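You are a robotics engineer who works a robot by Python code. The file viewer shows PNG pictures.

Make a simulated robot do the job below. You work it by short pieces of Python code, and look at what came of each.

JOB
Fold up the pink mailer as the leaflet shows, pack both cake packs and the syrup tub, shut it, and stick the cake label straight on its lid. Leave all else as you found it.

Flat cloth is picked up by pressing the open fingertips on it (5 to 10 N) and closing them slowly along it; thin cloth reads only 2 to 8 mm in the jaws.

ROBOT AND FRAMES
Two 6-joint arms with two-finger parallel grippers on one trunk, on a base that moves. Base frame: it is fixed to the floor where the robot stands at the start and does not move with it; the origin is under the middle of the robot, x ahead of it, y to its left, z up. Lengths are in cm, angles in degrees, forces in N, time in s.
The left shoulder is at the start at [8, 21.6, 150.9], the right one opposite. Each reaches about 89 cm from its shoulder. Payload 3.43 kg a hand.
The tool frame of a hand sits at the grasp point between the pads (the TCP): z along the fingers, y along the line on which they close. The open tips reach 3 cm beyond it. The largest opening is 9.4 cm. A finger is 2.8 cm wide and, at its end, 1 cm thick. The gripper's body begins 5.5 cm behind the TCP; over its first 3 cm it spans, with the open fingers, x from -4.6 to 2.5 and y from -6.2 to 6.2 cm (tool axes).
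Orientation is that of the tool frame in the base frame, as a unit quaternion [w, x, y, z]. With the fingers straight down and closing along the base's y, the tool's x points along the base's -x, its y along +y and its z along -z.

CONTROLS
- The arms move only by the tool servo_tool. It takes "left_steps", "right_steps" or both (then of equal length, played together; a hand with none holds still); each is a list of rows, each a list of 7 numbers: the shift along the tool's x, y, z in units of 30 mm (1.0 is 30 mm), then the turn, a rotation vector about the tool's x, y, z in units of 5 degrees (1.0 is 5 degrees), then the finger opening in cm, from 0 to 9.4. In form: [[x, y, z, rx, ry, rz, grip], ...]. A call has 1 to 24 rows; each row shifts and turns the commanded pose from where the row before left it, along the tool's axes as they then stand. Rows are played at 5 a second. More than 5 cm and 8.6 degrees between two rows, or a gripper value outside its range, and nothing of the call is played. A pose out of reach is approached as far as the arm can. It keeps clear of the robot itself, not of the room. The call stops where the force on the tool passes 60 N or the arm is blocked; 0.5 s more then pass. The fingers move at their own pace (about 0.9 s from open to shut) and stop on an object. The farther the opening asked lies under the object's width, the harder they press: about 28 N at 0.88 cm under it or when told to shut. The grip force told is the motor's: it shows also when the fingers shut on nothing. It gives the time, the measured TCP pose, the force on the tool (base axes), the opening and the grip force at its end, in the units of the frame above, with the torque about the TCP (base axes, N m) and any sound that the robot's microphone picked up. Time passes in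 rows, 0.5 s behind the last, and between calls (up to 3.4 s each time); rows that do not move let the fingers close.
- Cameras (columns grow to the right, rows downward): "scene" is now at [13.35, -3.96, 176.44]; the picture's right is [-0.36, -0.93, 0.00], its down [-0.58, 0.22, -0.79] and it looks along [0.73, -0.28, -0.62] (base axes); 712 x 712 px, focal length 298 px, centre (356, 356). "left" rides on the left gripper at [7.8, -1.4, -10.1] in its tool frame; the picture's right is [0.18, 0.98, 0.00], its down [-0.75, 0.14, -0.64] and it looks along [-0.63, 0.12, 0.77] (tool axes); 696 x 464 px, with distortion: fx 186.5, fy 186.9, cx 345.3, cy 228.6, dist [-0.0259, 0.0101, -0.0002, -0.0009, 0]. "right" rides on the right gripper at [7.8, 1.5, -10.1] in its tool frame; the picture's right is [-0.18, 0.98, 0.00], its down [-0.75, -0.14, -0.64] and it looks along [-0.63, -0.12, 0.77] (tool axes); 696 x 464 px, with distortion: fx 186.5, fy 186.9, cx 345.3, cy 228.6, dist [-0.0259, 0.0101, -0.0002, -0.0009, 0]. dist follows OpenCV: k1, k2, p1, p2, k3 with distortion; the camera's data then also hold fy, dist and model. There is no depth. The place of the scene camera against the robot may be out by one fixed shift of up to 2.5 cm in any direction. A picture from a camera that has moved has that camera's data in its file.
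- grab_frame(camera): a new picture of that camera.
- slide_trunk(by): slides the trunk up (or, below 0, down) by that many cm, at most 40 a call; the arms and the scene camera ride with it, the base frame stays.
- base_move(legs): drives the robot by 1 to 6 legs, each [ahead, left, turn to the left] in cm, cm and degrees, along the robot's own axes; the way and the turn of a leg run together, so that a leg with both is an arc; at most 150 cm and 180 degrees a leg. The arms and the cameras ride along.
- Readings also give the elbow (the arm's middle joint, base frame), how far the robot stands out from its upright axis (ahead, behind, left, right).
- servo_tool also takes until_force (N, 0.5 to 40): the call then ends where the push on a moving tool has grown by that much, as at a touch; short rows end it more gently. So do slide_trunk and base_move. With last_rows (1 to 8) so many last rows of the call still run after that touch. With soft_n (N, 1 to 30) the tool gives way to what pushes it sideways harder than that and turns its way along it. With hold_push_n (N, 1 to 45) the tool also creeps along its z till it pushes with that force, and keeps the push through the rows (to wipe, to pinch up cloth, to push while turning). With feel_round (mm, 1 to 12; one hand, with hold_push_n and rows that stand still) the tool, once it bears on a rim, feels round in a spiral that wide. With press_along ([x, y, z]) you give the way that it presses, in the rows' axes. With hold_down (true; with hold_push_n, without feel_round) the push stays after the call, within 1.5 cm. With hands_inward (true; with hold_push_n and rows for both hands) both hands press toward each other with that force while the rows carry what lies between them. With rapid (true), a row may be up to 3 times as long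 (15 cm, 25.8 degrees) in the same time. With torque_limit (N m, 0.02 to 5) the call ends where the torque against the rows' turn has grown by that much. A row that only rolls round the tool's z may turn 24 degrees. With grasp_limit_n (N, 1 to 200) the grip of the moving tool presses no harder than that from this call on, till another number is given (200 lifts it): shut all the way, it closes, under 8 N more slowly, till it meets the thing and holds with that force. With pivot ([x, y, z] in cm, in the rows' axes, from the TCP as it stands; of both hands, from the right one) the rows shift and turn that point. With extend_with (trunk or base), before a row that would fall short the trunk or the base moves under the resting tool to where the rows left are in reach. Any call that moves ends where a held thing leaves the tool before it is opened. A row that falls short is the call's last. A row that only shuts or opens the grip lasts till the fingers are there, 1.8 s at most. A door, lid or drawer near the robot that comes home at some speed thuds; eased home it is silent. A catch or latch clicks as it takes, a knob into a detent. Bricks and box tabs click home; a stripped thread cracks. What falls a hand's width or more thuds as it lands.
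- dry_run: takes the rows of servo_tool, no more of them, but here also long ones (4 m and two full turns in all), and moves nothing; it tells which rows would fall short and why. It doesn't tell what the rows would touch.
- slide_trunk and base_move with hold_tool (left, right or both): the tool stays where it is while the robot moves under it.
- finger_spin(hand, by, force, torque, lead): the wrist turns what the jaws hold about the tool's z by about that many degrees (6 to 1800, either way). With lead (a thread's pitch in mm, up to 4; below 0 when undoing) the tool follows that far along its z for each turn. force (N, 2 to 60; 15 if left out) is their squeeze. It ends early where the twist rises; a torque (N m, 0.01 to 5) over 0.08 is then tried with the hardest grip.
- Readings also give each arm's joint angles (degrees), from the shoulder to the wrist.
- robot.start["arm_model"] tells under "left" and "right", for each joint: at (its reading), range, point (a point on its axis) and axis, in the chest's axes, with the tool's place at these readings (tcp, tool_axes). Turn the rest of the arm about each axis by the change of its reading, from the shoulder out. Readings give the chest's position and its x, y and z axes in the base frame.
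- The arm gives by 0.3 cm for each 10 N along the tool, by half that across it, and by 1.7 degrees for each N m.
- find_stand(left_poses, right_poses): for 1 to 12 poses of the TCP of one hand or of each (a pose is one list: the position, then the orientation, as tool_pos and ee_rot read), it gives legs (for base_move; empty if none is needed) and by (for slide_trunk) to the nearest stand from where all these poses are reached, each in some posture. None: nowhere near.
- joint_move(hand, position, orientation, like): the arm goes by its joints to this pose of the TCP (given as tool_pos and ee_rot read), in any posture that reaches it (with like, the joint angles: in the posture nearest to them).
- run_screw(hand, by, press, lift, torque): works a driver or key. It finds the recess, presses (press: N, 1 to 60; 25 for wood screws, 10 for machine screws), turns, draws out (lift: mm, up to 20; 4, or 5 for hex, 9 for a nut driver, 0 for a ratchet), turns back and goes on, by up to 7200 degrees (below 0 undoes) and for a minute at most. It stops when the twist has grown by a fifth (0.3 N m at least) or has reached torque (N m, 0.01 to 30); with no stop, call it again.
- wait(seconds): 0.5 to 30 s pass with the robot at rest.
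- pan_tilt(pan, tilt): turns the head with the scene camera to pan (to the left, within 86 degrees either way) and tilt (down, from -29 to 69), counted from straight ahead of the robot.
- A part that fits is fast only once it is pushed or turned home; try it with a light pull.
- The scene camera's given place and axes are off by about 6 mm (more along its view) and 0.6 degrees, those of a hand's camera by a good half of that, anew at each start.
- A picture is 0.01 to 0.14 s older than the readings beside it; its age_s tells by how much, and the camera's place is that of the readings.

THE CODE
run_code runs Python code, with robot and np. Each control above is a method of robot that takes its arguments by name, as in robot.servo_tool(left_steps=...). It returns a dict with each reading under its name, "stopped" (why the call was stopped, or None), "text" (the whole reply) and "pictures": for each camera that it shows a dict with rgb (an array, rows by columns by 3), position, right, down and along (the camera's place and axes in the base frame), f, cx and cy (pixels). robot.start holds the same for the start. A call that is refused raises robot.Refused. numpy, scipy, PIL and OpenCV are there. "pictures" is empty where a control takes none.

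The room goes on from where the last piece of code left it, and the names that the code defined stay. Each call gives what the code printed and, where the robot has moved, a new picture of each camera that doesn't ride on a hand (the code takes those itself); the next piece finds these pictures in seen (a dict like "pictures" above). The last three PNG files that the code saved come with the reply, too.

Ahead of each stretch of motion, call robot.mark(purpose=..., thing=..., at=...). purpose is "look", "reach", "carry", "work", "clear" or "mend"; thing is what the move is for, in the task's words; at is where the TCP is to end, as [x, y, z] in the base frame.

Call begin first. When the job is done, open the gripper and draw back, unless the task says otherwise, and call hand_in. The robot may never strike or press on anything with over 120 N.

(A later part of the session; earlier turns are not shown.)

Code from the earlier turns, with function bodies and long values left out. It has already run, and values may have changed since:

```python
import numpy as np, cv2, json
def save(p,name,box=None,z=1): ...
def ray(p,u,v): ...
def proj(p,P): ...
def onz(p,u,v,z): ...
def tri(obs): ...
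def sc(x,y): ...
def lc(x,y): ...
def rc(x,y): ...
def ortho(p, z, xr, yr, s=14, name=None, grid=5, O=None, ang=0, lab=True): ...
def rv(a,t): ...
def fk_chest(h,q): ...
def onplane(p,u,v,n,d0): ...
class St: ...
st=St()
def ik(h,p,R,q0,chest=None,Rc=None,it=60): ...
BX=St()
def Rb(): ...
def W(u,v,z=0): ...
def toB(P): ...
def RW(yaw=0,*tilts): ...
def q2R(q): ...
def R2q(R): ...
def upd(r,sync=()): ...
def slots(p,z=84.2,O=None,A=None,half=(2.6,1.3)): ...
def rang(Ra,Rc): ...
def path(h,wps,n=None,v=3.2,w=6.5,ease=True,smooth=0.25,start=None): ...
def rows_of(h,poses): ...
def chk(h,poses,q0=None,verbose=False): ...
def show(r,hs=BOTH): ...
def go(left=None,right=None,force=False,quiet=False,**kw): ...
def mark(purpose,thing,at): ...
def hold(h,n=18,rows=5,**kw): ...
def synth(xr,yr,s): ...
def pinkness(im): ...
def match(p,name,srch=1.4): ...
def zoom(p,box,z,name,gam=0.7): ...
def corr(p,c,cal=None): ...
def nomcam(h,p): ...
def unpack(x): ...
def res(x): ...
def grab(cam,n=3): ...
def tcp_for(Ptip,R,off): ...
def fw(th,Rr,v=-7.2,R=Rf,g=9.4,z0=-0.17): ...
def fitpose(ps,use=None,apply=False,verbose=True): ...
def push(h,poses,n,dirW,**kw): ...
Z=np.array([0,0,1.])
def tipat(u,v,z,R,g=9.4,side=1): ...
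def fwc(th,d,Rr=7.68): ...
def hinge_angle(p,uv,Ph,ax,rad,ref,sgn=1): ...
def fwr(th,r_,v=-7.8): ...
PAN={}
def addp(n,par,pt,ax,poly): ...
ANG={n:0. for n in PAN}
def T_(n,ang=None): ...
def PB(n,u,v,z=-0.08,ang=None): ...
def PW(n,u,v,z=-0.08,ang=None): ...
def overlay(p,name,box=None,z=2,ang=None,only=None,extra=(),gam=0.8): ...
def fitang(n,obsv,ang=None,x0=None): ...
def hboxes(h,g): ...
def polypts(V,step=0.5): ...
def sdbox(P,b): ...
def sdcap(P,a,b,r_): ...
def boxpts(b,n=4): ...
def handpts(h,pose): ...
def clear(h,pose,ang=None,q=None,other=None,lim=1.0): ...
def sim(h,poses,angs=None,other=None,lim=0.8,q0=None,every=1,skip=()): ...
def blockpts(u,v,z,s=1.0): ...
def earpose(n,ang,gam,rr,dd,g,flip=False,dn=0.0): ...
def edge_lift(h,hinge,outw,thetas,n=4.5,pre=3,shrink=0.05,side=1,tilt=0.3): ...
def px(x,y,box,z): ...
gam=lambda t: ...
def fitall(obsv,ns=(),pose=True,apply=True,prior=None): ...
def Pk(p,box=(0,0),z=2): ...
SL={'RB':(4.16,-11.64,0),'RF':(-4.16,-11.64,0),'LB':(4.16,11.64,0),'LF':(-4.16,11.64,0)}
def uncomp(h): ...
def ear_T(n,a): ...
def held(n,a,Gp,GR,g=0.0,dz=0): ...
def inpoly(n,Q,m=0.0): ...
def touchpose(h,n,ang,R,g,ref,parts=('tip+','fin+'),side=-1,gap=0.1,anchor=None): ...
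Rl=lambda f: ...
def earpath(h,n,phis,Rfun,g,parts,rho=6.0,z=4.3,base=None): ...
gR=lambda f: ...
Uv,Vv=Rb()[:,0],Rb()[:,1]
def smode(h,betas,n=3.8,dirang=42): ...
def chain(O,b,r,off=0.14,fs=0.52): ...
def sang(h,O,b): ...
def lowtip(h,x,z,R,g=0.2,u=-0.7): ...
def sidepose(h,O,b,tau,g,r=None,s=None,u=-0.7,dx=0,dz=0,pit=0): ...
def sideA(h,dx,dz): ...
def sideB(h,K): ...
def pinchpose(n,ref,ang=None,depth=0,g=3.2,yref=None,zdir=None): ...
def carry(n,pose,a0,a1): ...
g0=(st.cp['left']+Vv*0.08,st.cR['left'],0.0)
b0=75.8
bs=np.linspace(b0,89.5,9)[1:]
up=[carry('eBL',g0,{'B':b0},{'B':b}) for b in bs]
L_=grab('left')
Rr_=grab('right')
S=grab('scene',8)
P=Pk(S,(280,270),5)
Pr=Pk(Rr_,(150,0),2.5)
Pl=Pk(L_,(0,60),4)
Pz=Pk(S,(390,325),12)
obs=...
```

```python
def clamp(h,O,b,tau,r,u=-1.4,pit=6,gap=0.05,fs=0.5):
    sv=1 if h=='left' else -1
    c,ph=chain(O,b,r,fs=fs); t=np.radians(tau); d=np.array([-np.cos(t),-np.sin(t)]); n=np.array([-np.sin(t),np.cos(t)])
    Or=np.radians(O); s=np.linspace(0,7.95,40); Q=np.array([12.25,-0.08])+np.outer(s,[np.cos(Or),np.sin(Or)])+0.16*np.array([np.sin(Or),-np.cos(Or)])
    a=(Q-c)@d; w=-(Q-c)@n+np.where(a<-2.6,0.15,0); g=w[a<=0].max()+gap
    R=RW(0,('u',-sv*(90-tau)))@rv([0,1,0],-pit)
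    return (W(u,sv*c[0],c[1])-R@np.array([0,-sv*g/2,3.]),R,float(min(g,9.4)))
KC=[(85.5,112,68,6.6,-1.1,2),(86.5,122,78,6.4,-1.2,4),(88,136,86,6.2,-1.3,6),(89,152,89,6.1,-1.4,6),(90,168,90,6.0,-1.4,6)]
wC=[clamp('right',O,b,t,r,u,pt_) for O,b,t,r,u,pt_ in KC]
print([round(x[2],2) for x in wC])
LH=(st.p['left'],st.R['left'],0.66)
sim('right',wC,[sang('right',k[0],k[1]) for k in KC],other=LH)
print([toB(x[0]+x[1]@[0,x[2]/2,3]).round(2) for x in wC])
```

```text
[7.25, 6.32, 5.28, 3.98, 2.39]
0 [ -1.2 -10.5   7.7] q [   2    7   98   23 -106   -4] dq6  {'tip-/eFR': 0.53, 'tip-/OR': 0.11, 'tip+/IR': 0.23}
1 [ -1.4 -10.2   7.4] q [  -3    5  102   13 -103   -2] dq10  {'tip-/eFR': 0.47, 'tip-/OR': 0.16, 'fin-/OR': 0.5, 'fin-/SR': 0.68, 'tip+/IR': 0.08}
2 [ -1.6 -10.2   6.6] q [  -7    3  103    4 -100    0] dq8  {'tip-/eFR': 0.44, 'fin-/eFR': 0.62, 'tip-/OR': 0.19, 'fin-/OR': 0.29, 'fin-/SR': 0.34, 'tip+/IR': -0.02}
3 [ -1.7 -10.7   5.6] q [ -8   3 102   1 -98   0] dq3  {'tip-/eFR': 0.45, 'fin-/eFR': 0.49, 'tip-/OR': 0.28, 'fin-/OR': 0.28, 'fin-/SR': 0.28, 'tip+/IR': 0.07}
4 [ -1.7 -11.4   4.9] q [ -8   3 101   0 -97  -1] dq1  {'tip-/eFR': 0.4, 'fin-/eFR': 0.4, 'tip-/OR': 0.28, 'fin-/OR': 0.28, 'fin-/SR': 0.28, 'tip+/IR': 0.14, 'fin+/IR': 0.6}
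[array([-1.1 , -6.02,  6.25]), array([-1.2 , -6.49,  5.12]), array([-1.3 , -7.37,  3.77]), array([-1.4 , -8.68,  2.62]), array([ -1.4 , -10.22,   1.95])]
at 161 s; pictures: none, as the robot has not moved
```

```python
mark('work','right inner side wall of the mailer',wC[2][0])
pp=path('right',wC[:3],n=9,v=0.8,w=3.2,ease=False,smooth=0.2)
r=go(right=pp,until_force=9)
ANG.update(sang('right',88,136))
Rr_=grab('right'); S=grab('scene'); L_=grab('left')
overlay(Rr_,'r.png',(150,0,550,320),3,only=['OR','SR','IR','F','eFR'])
overlay(S,'s2.png',(280,270,540,460),5); overlay(L_,'l.png',(0,40,300,340),3.5,only=['IR','B','base','eBR'])
```

```text
t 164.1 stopped: None
  left B [ 2.79 11.66  5.36] err [-0.25  0.29  0.07] dR 0.6 F [ 0.32 -0.79  4.  ] M [-0.05 -0.1   0.01] w 0.65 gf 28.3 q [-24.   5.   0.  98.  -9. -92.  37.]
  right B [ -1.73 -10.21   6.48] err [-0.12  0.   -0.09] dR 0.3 F [0.48 1.01 0.4 ] M [ 0.04 -0.03  0.  ] w 5.26 gf 1.0 q [  -8.    3.    0.  103.    4. -100.    0.]
  > right joints allow a turn about the tool's z of: [170.0, -170.0]
  > stops so far: 1, the hardest at 110 N
at 164 s; pictures: scene, r.png, s2.png, l.png
```

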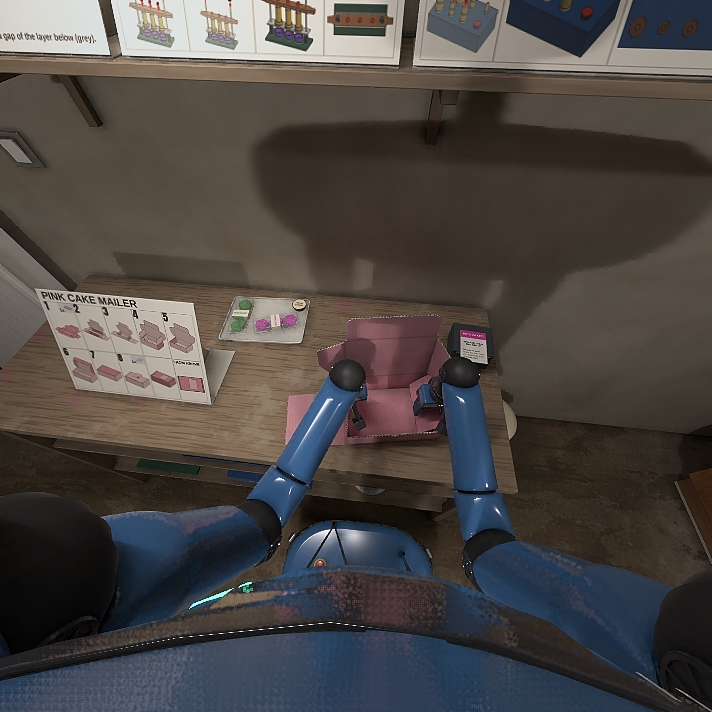

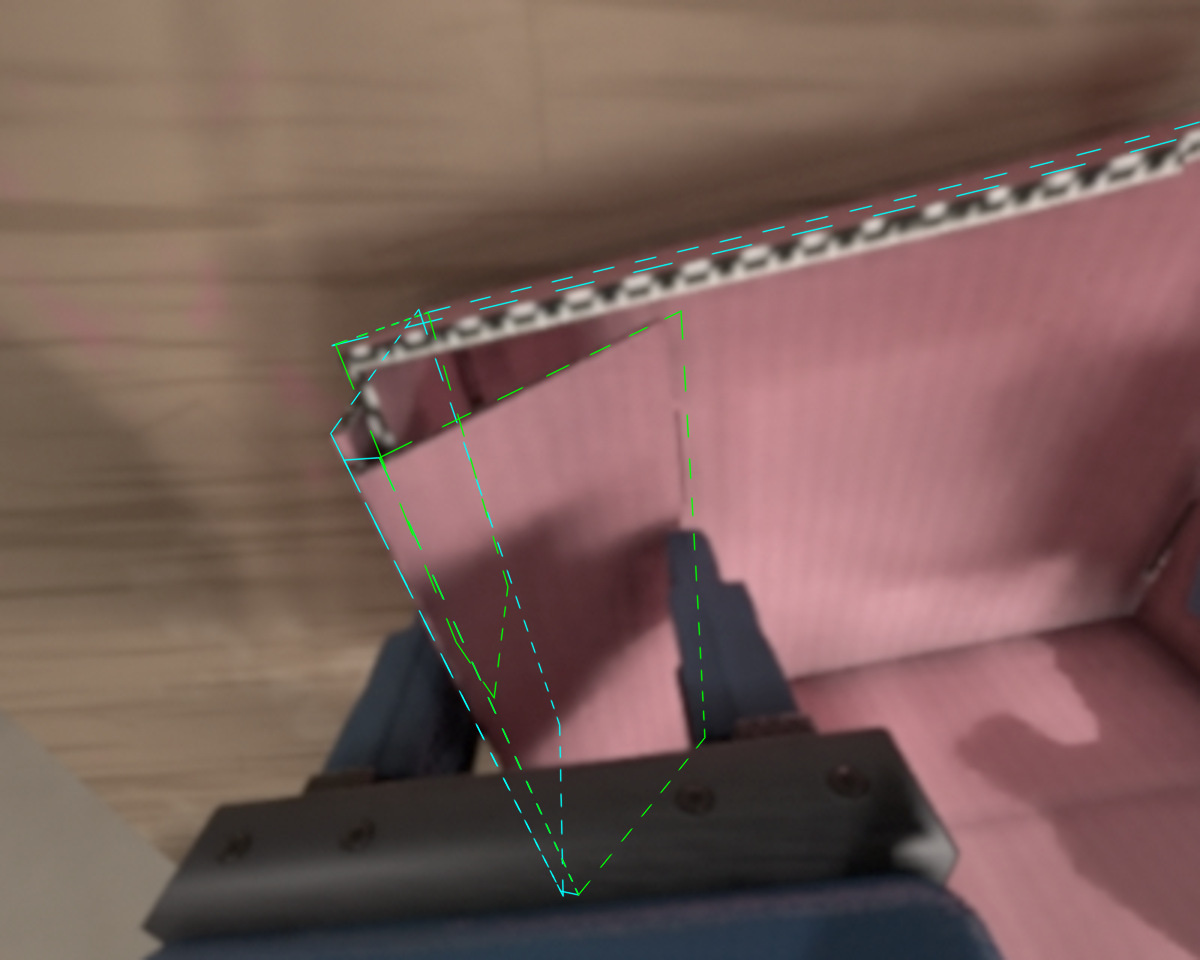

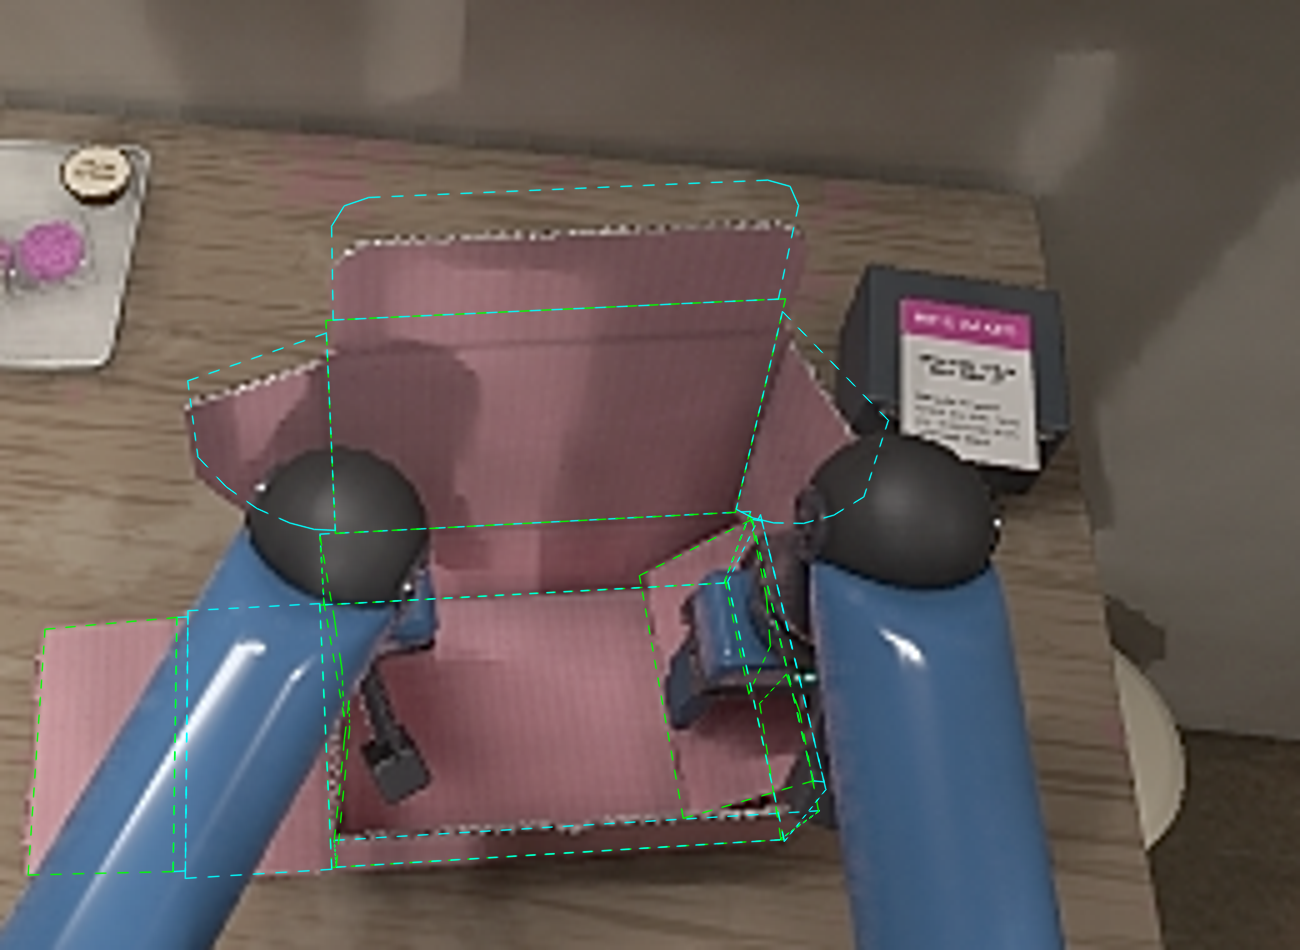

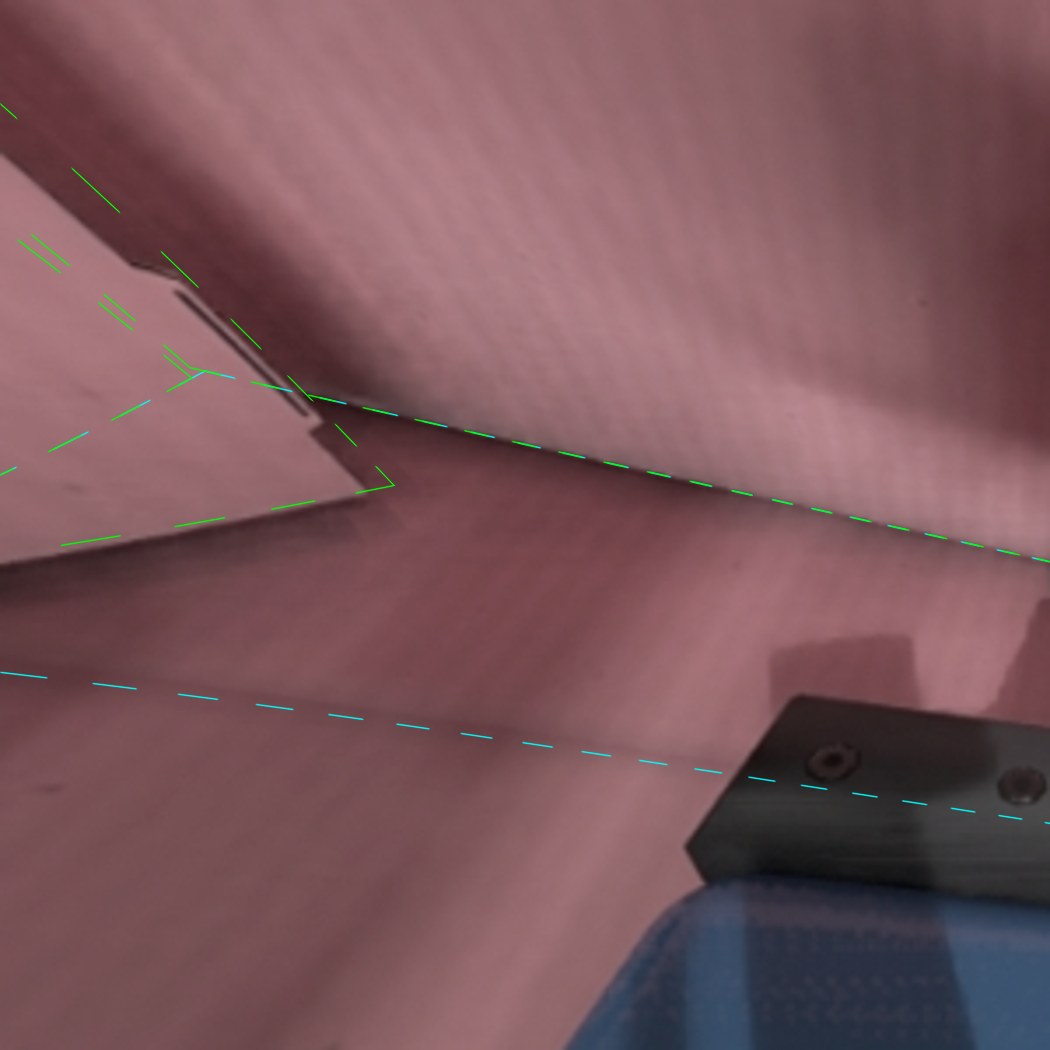

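```python
Rf=wC[-1][1]
fin=(W(-1.4,-11.93,1.8)-Rf@[0,0,3],Rf,1.2)
mark('work','right inner side wall of the mailer',fin[0])
pp=path('right',wC[3:]+[fin],n=10,v=0.6,w=3.2,ease=False,smooth=0.1)
print([round(x[2],2) for x in pp])
pp+= [(fin[0],Rf,0.5)]*2
r=go(right=pp,until_force=12,grasp_limit_n=18)
print(r['text'])
ANG.update(sang('right',90,180)); ANG['SR']=90; ANG['IR']=90
Rr_=grab('right'); S=grab('scene'); L_=grab('left')
zoom(Rr_,(200,50,500,290),4,'r.png',0.7)
overlay(S,'s2.png',(280,270,540,460),5); zoom(L_,(0,0,300,300),3.5,'l.png',0.7)
```

```text
[4.98, 4.68, 4.38, 4.07, 3.68, 3.24, 2.8, 2.36, 1.78, 1.2]
t 167.0 stopped: None
  left B [ 2.78 11.69  5.35] err [-0.26  0.32  0.06] dR 0.6 F [0.29 0.31 3.8 ] M [-0.02 -0.22  0.02] w 0.65 gf 27.8 q [-24.   4.   0.  98.  -9. -92.  37.]
  right B [ -1.68 -11.83   4.83] err [0.04 0.1  0.05] dR 0.1 F [-2.04  1.65  2.4 ] M [0.1  0.02 0.13] w 1.41 gf 14.9 q [ -7.   3.   0. 100.   0. -97.  -1.]
  > right joints allow a turn about the tool's z of: [170.0, -170.0]
  > stops so far: 1, the hardest at 110 N
time: 167.0
left_tool_pos: [54.34, -7.7, 90.55]
left_ee_rot: [0.121, -0.037, 0.992, 0.007]
left_ft_force: [0.3, 0.3, 3.8]
left_mean force: [0.94, 0.42, 3.18]
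left_moment: [-0.03, -0.22, 0.02]
left_width: 0.65
left_gripper_force: 27.8
left_joint angles: [-24.0, 4.5, 0.0, 98.4, -8.8, -92.1, 37.3]
left_elbow: [23.1, 9.83, 107.05]
right_tool_pos: [49.33, -31.11, 90.03]
right_ee_rot: [0.052, 0.013, 0.999, -0.001]
right_ft_force: [-2.0, 1.7, 2.4]
right_mean force: [-1.48, 0.83, 4.63]
right_moment: [0.1, 0.02, 0.13]
right_width: 1.41
right_gripper_force: 14.9
right_joint angles: [-7.3, 2.7, 0.0, 100.4, 0.0, -97.3, -1.3]
right_elbow: [15.63, -29.42, 106.81]
right joints allow a turn about the tool's z of: [170.0, -170.0]
trunk travel left (down, up): [-76.0, 8.0]
robot x, y, heading: [6.55, -6.48, -10.1]
stands out: [51.1, 38.7, 37.7, 37.1]
chest position: [5.95, -6.4, 142.85]
chest axes: [[0.9843, -0.1765, 0.0005], [0.1765, 0.9843, -0.0003], [-0.0005, 0.0004, 1.0]]
head pan, tilt: [5.0, 56.1]
stops so far: 1, the hardest at 110 N
at 168 s; pictures: scene, r.png, s2.png, l.png
```

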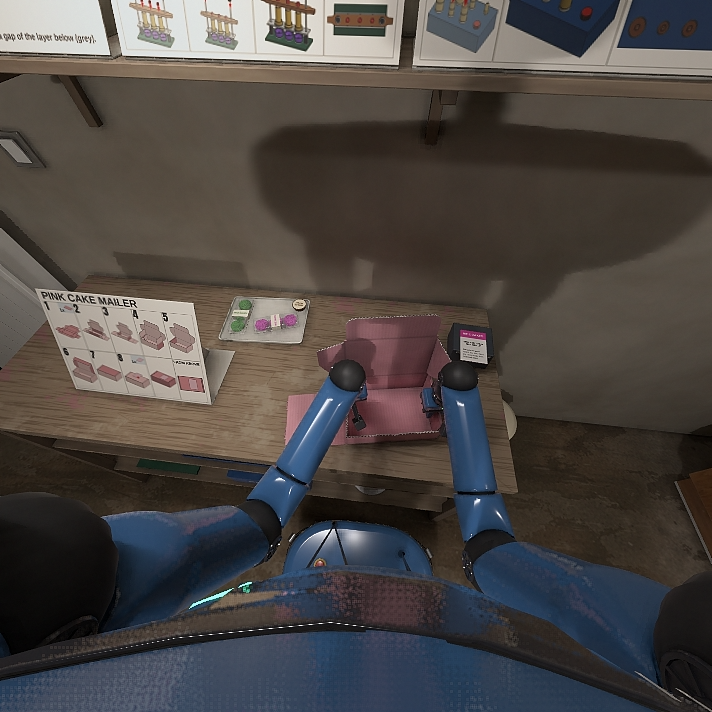

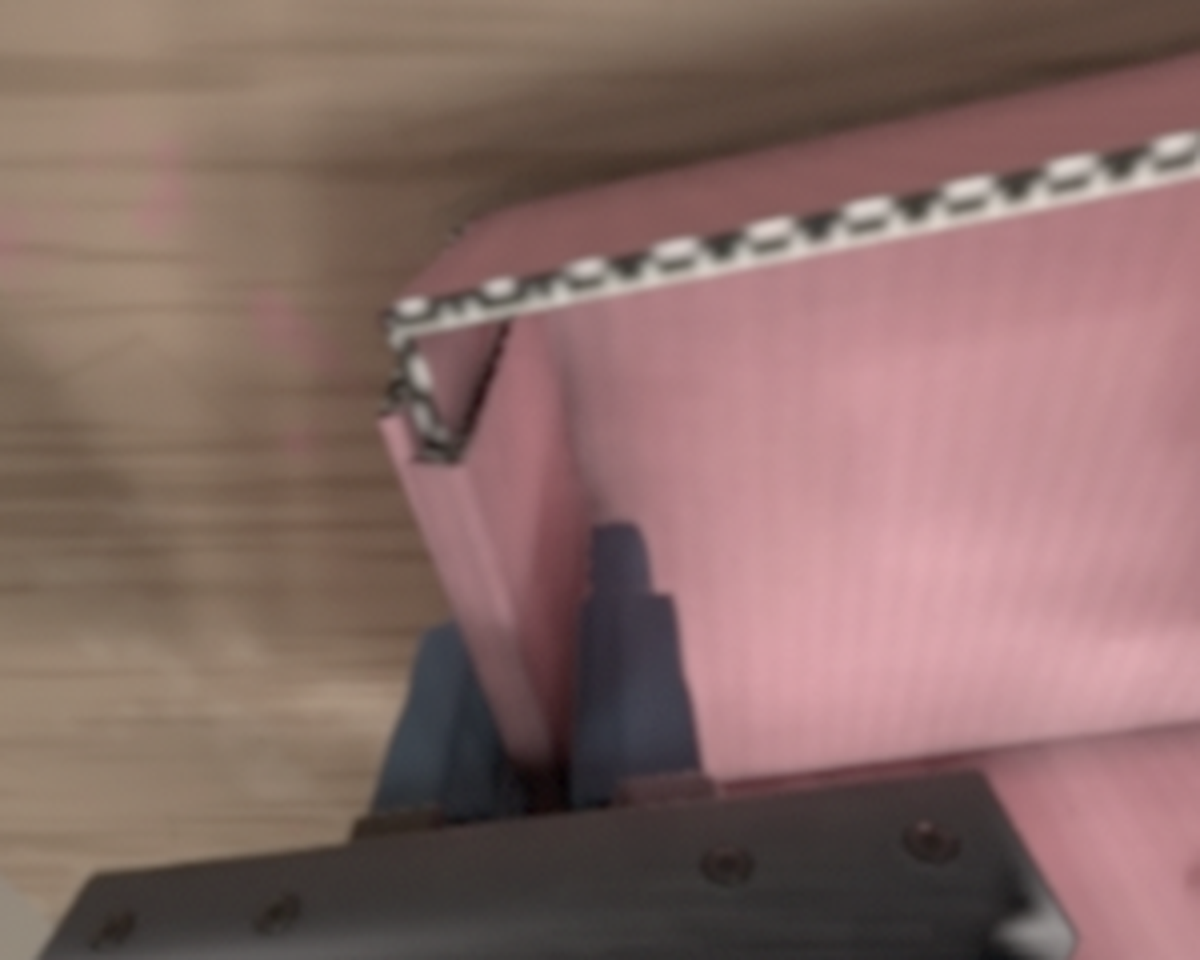

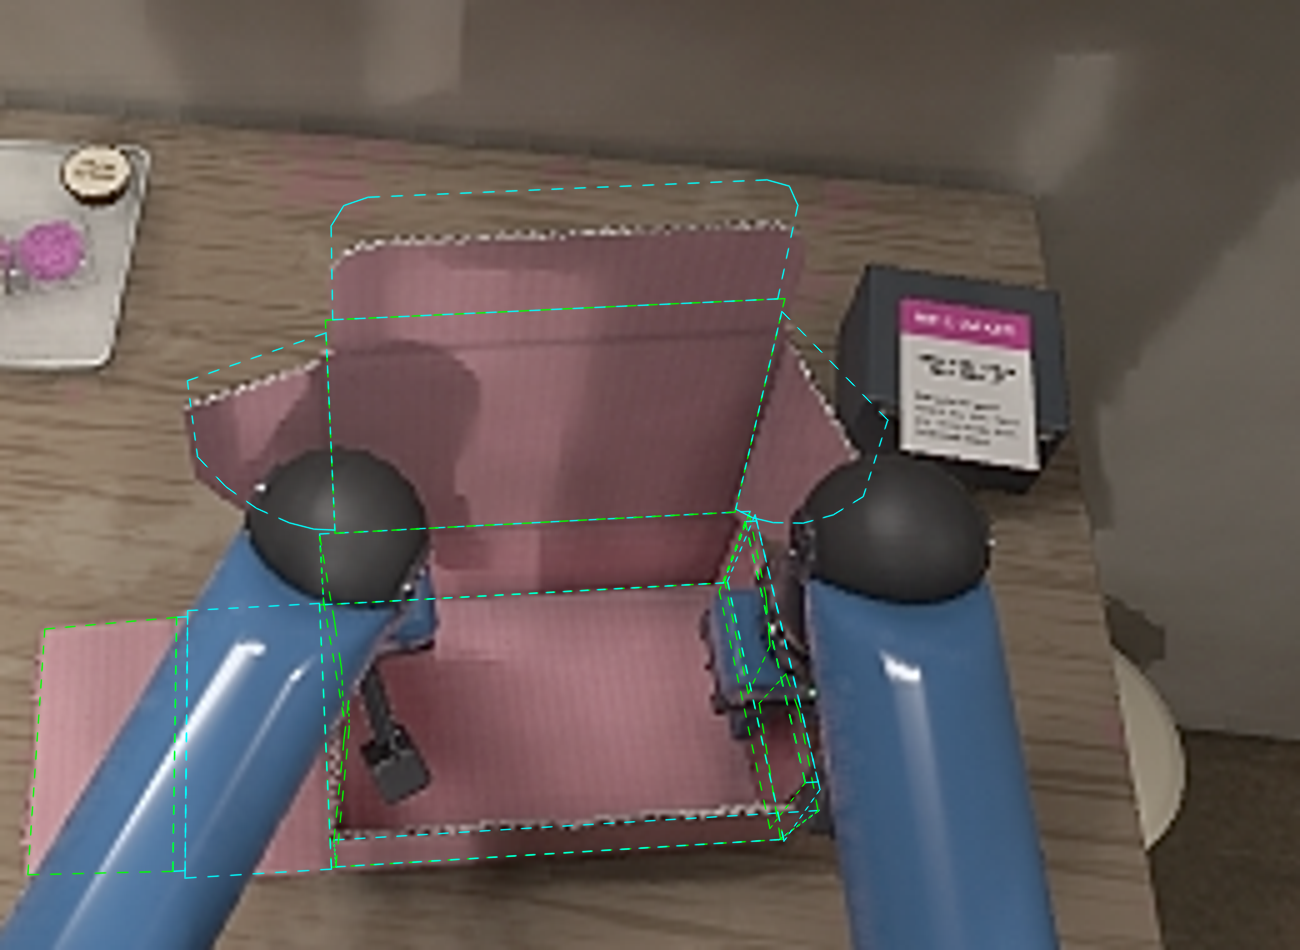

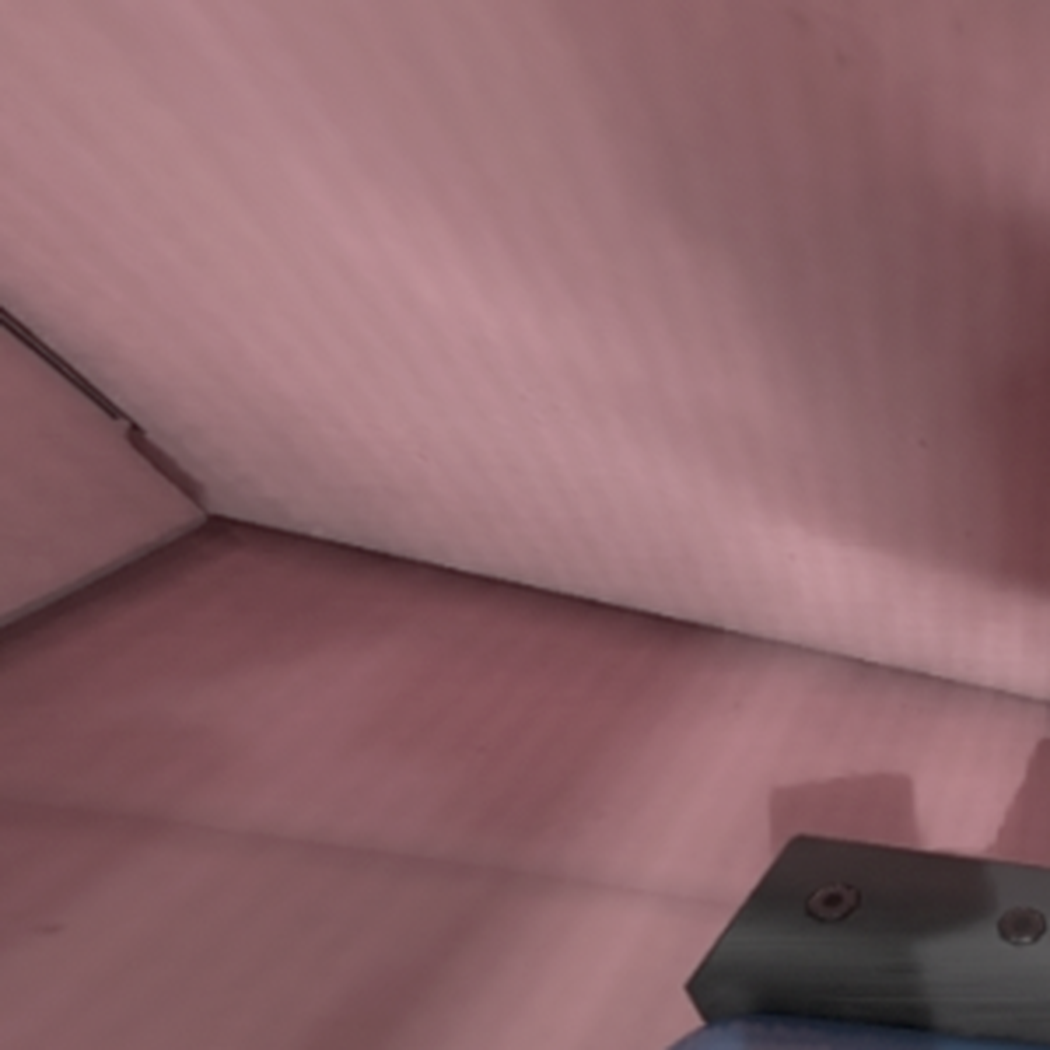

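```python
L_=grab('left',10)
zoom(L_,(0,70,90,170),12,'l.png',0.55)
overlay(L_,'l2.png',(0,70,90,170),12,only=['IR','base'],extra=[W(5.8,-11.64,0),W(4,-11.64,0)])
Rr_=grab('right',10)
zoom(Rr_,(280,90,400,220),9,'r.png',0.6)
print(SL)
```

```text
{'RB': (4.16, -11.64, 0), 'RF': (-4.16, -11.64, 0), 'LB': (4.16, 11.64, 0), 'LF': (-4.16, 11.64, 0)}
at 168 s; pictures: l.png, l2.png, r.png
```

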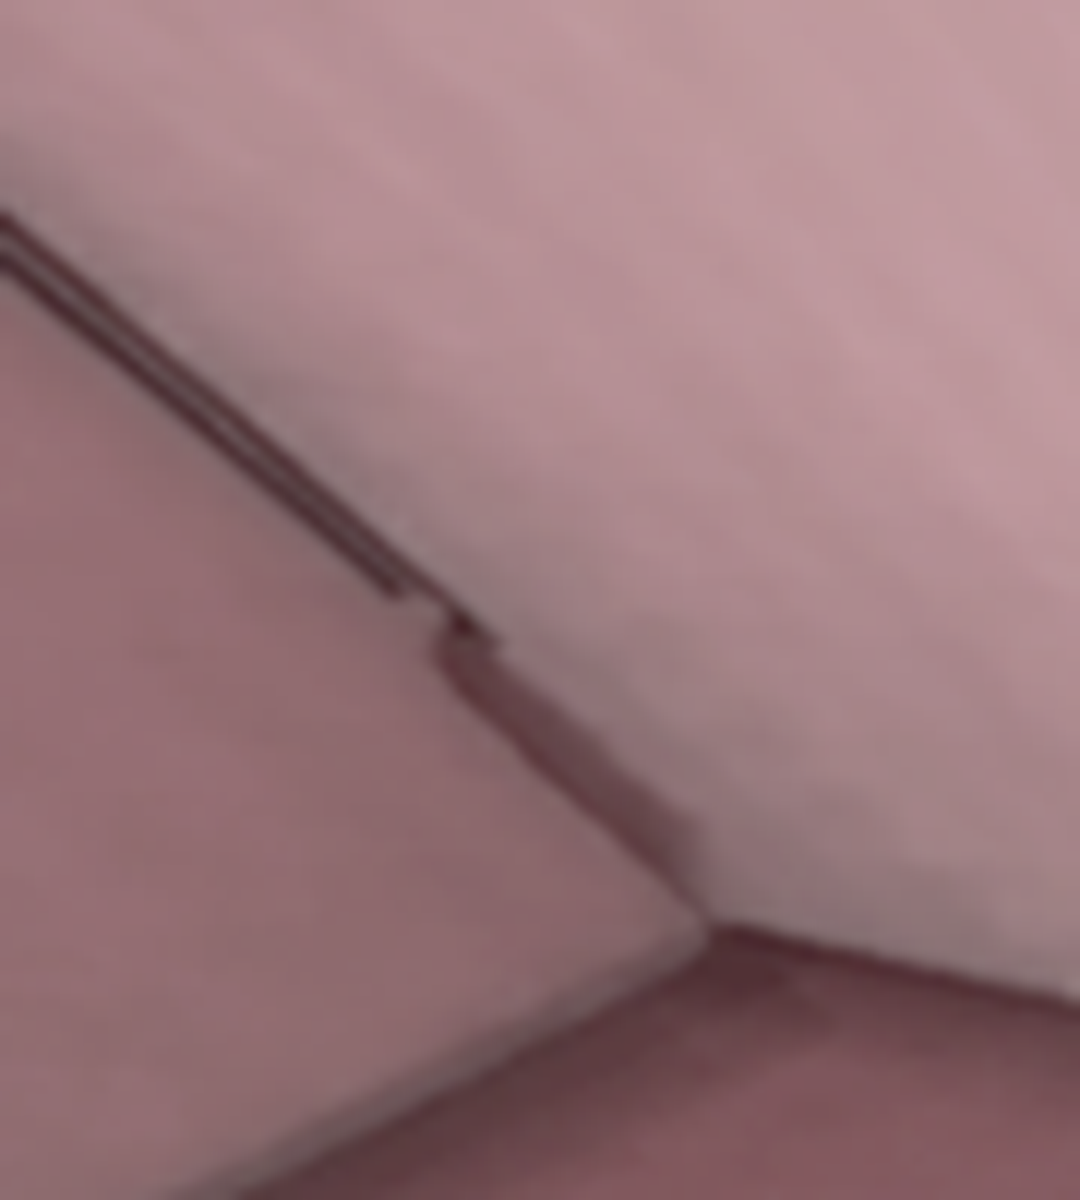

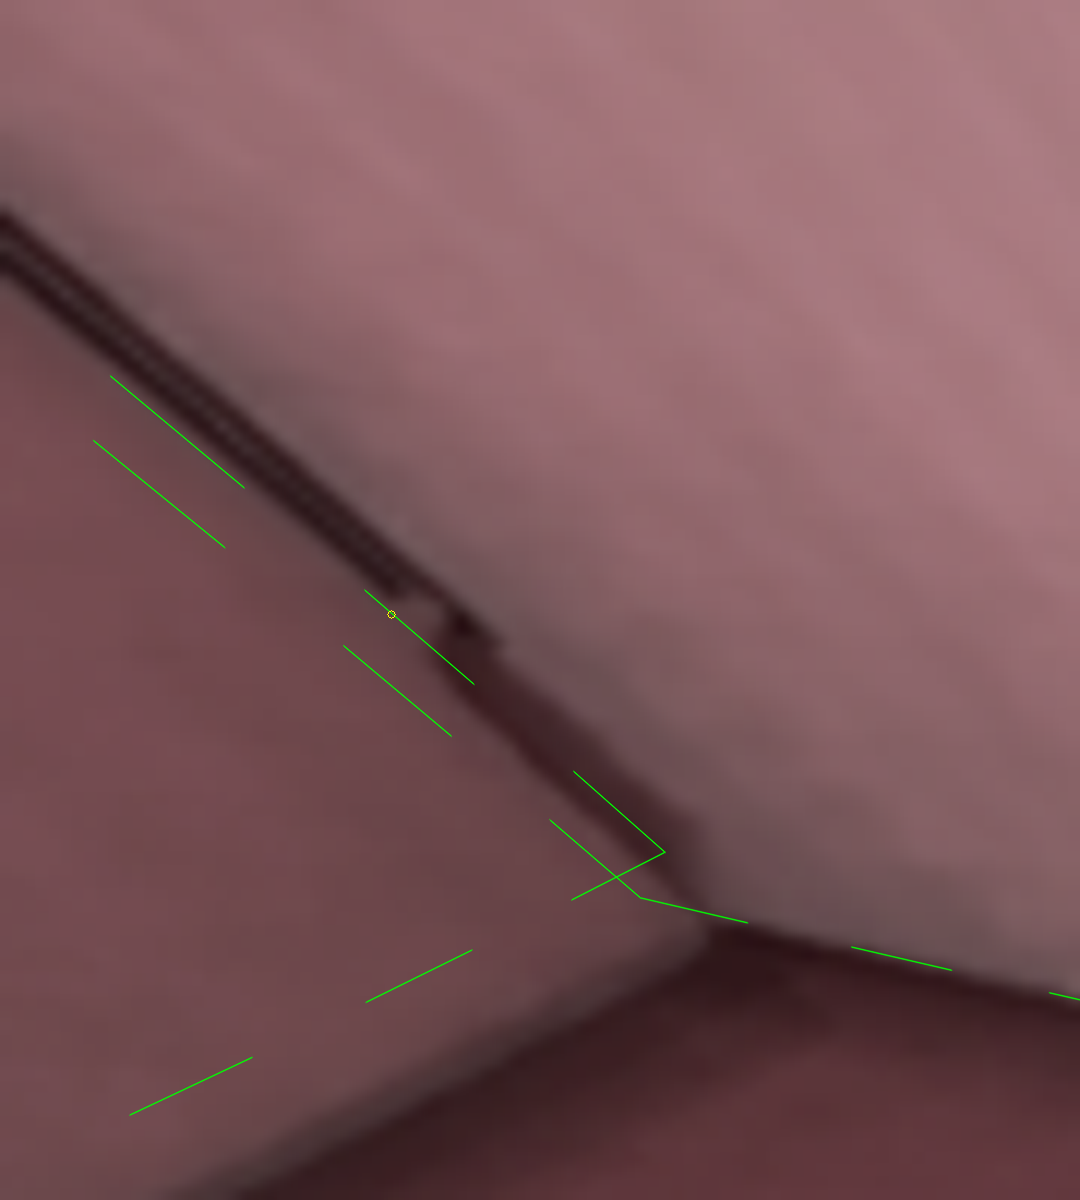

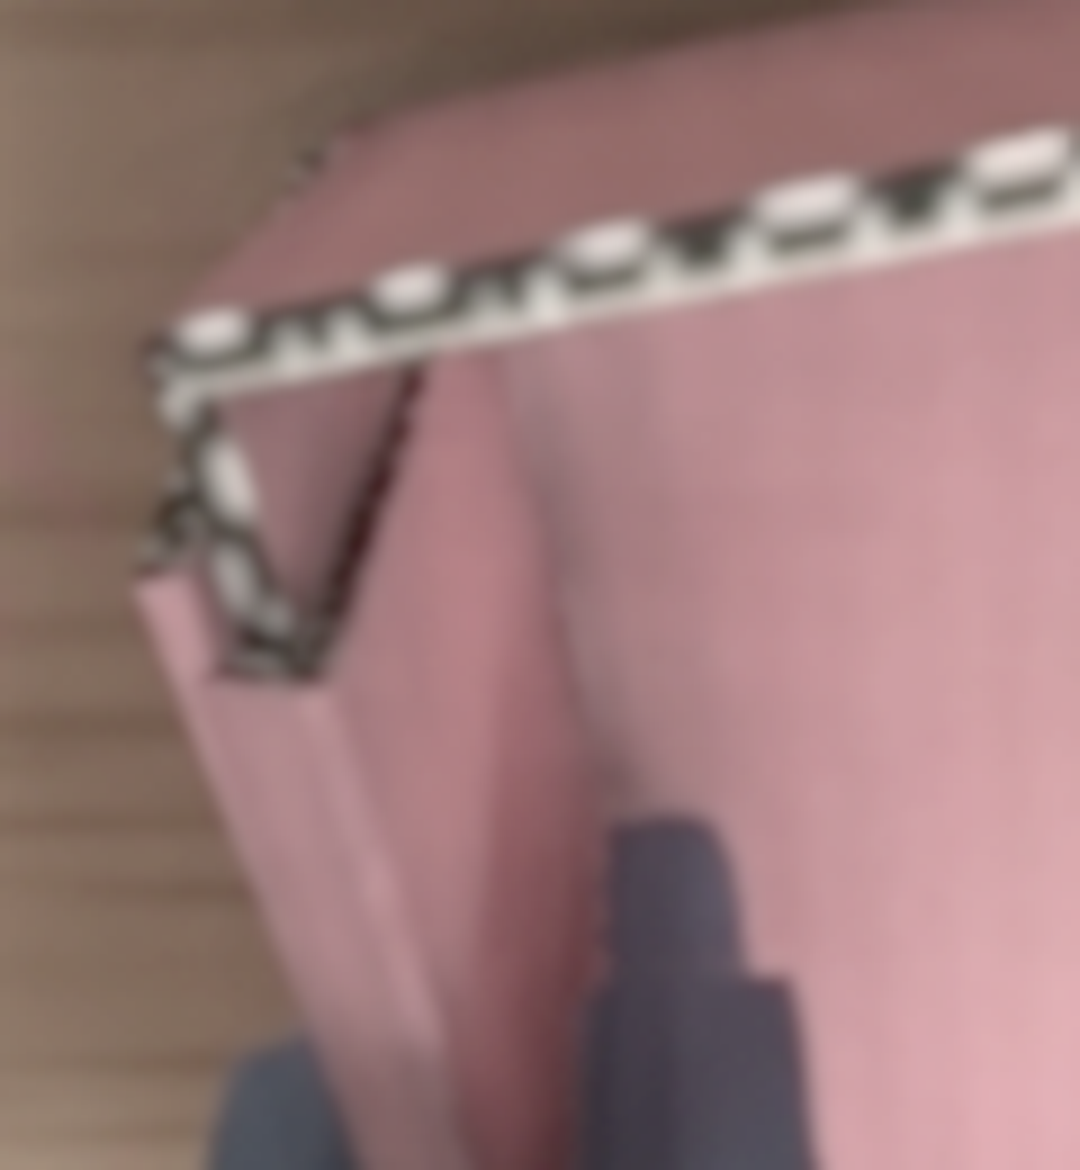

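```python
p0=st.cp['right']; R0_=st.cR['right']
rows=[(p0,R0_,0.0)]*2+[(p0-Z*d,R0_,0.0) for d in (0.1,0.2,0.3,0.4,0.5)]
r=go(right=rows,until_force=16,grasp_limit_n=200)
L_=grab('left',10)
zoom(L_,(0,70,90,170),12,'l.png',0.55)
```

```text
t 169.8 stopped: None
  left B [ 2.77 11.69  5.34] err [-0.27  0.32  0.05] dR 0.6 F [2.47 1.26 3.1 ] M [ 0.03 -0.22  0.  ] w 0.65 gf 27.9 q [-24.   5.   0.  98.  -9. -92.  37.]
  right B [ -1.76 -11.81   4.78] err [-0.04  0.12  0.5 ] dR 0.4 F [-1.07 -1.23 13.7 ] M [-0.01  0.21  0.11] w 1.25 gf 27.5 q [ -7.   3.   0. 100.   0. -97.  -2.]
  > right joints allow a turn about the tool's z of: [170.0, -170.0]
  > stops so far: 1, the hardest at 110 N
at 170 s; pictures: scene, l.png
```

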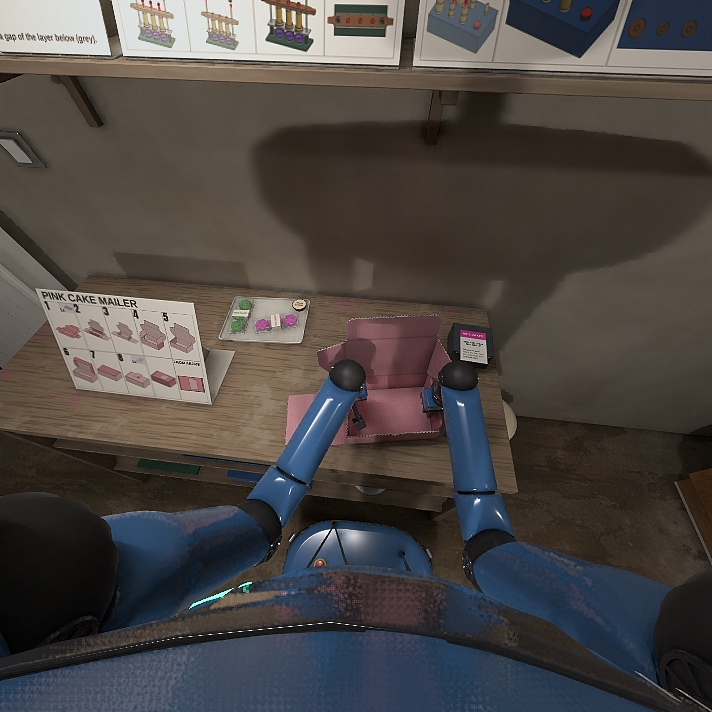

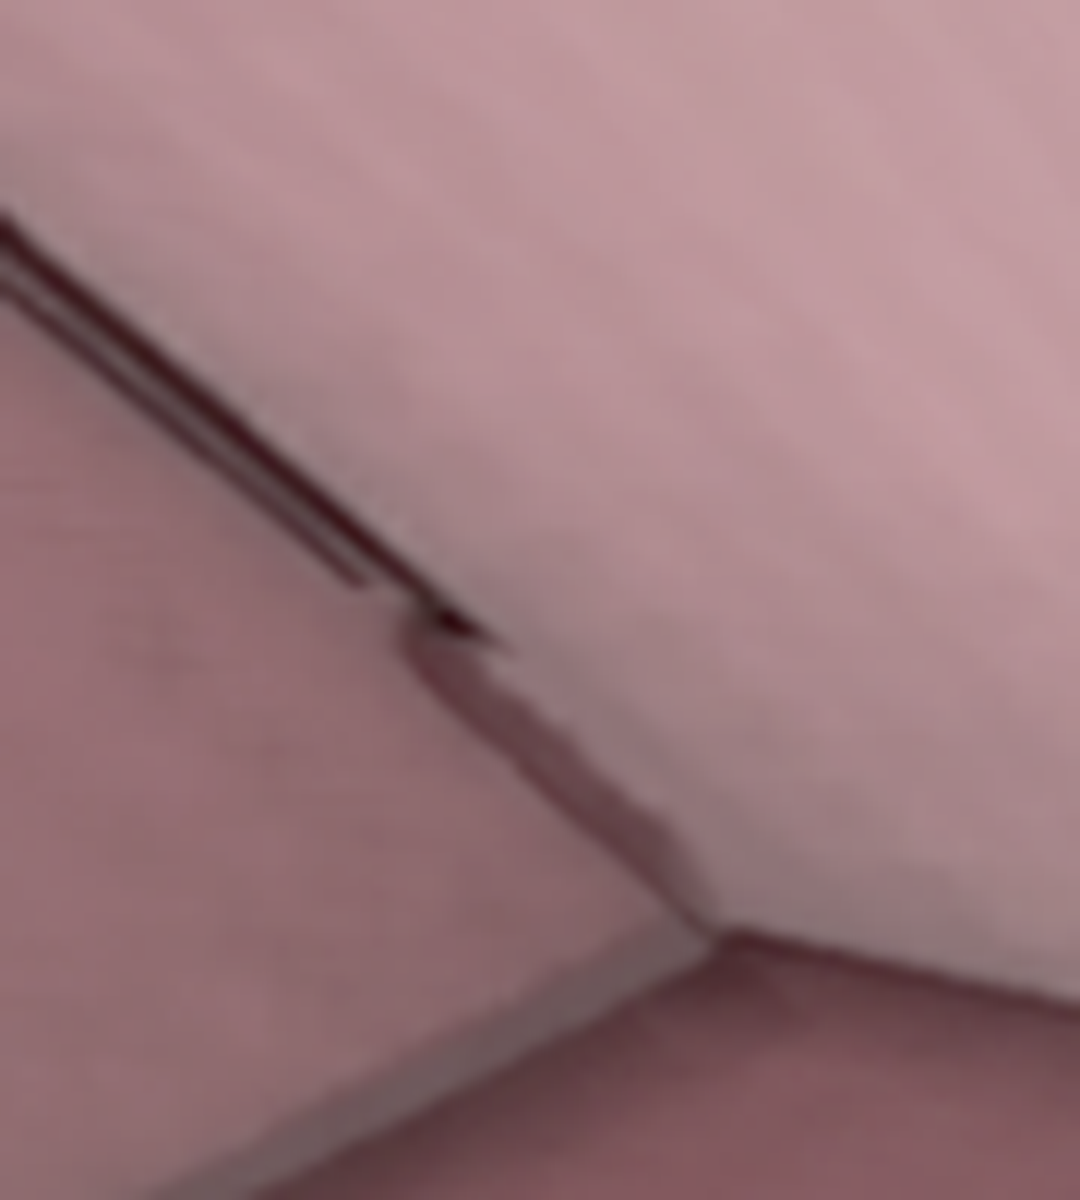

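```python
P0=W(5.8,-11.5,0); f=lambda P:(proj(L_,P)+.5-np.array([0,70]))*12
for nm,d in (('u',Uv),('v',Vv),('z',Z)): print(nm,(f(P0+d*0.1)-f(P0)).round(1))
Rr_=grab('right',10); S=grab('scene',8)
zoom(Rr_,(280,90,400,220),9,'r.png',0.6)
zoom(L_,(0,40,160,240),6,'l.png',0.55)
```

```text
u [19.6 17.3]
v [25.   6.7]
z [-19.1   6.8]
at 170 s; pictures: r.png, l.png
```

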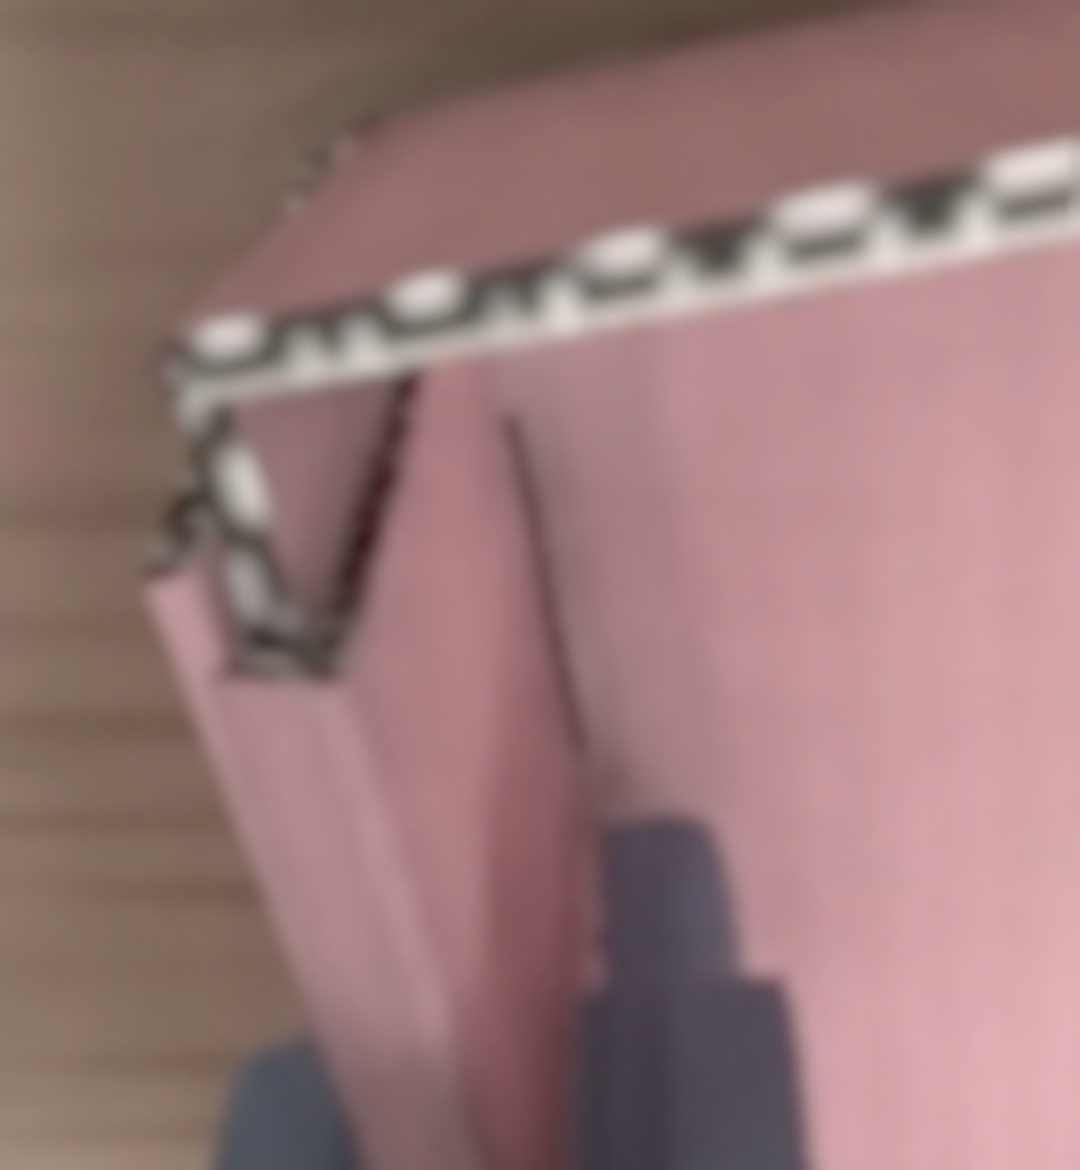

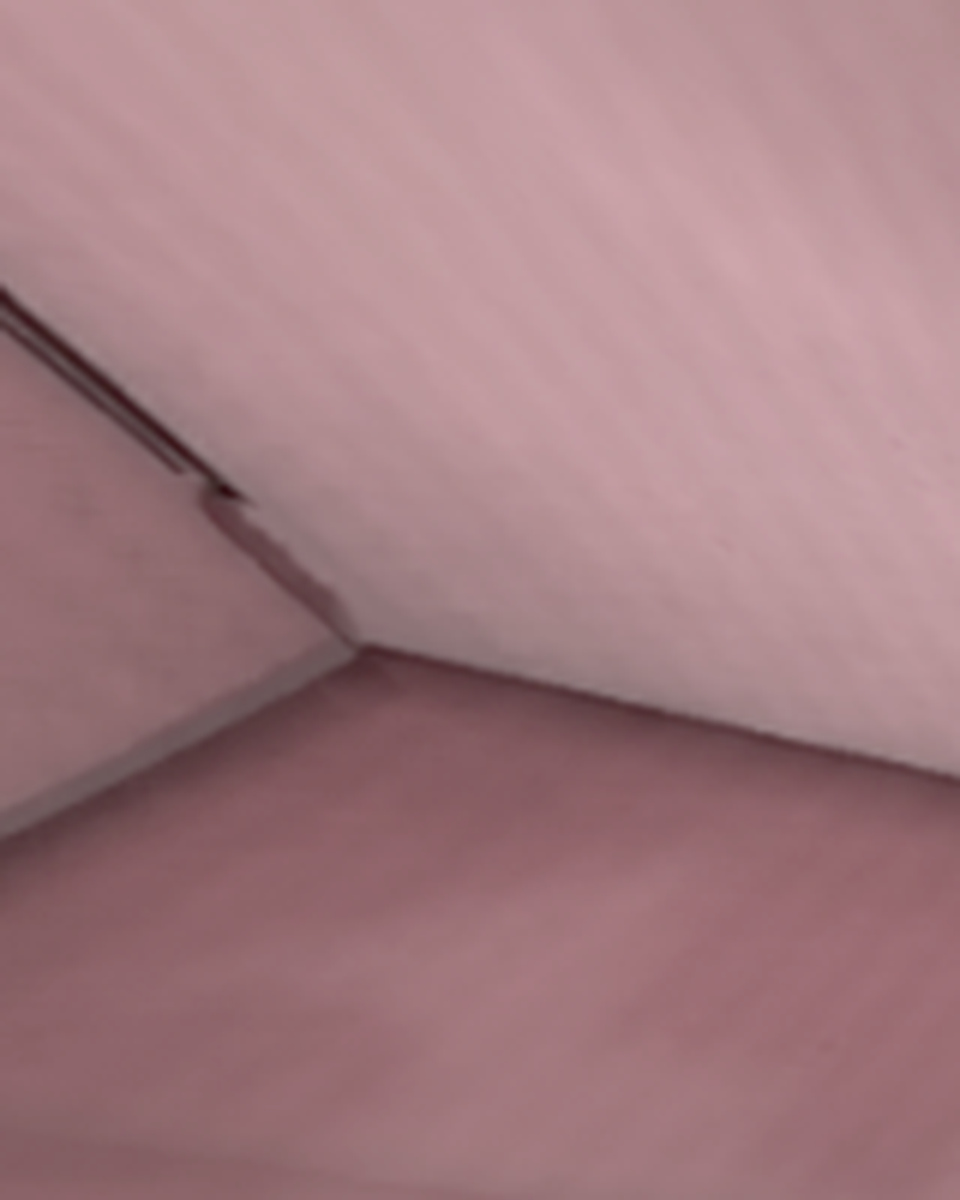

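```python
pq=p0+Vv*0.32
r=go(right=[(p0,R0_,0.0),(p0+Vv*0.1,R0_,1.6),(pq,R0_,2.1),(pq,R0_,2.1)])
L_=grab('left',10); Rr_=grab('right',10)
zoom(L_,(0,70,90,170),12,'l.png',0.55); zoom(Rr_,(280,90,400,220),9,'r.png',0.6)
```

```text
t 170.9 stopped: None
  left B [ 2.78 11.67  5.35] err [-0.26  0.3   0.06] dR 0.6 F [-0.01  0.5   3.9 ] M [-0.04 -0.18  0.02] w 0.65 gf 28.0 q [-24.   4.   0.  98.  -9. -92.  37.]
  right B [ -1.86 -11.49   4.68] err [-0.16  0.12 -0.1 ] dR 0.3 F [-1.21  0.57  0.4 ] M [ 0.05 -0.03 -0.01] w 2.07 gf 0.9 q [ -8.   3.   0. 100.  -0. -97.  -1.]
  > right joints allow a turn about the tool's z of: [170.0, -170.0]
  > stops so far: 1, the hardest at 110 N
at 171 s; pictures: scene, l.png, r.png
```

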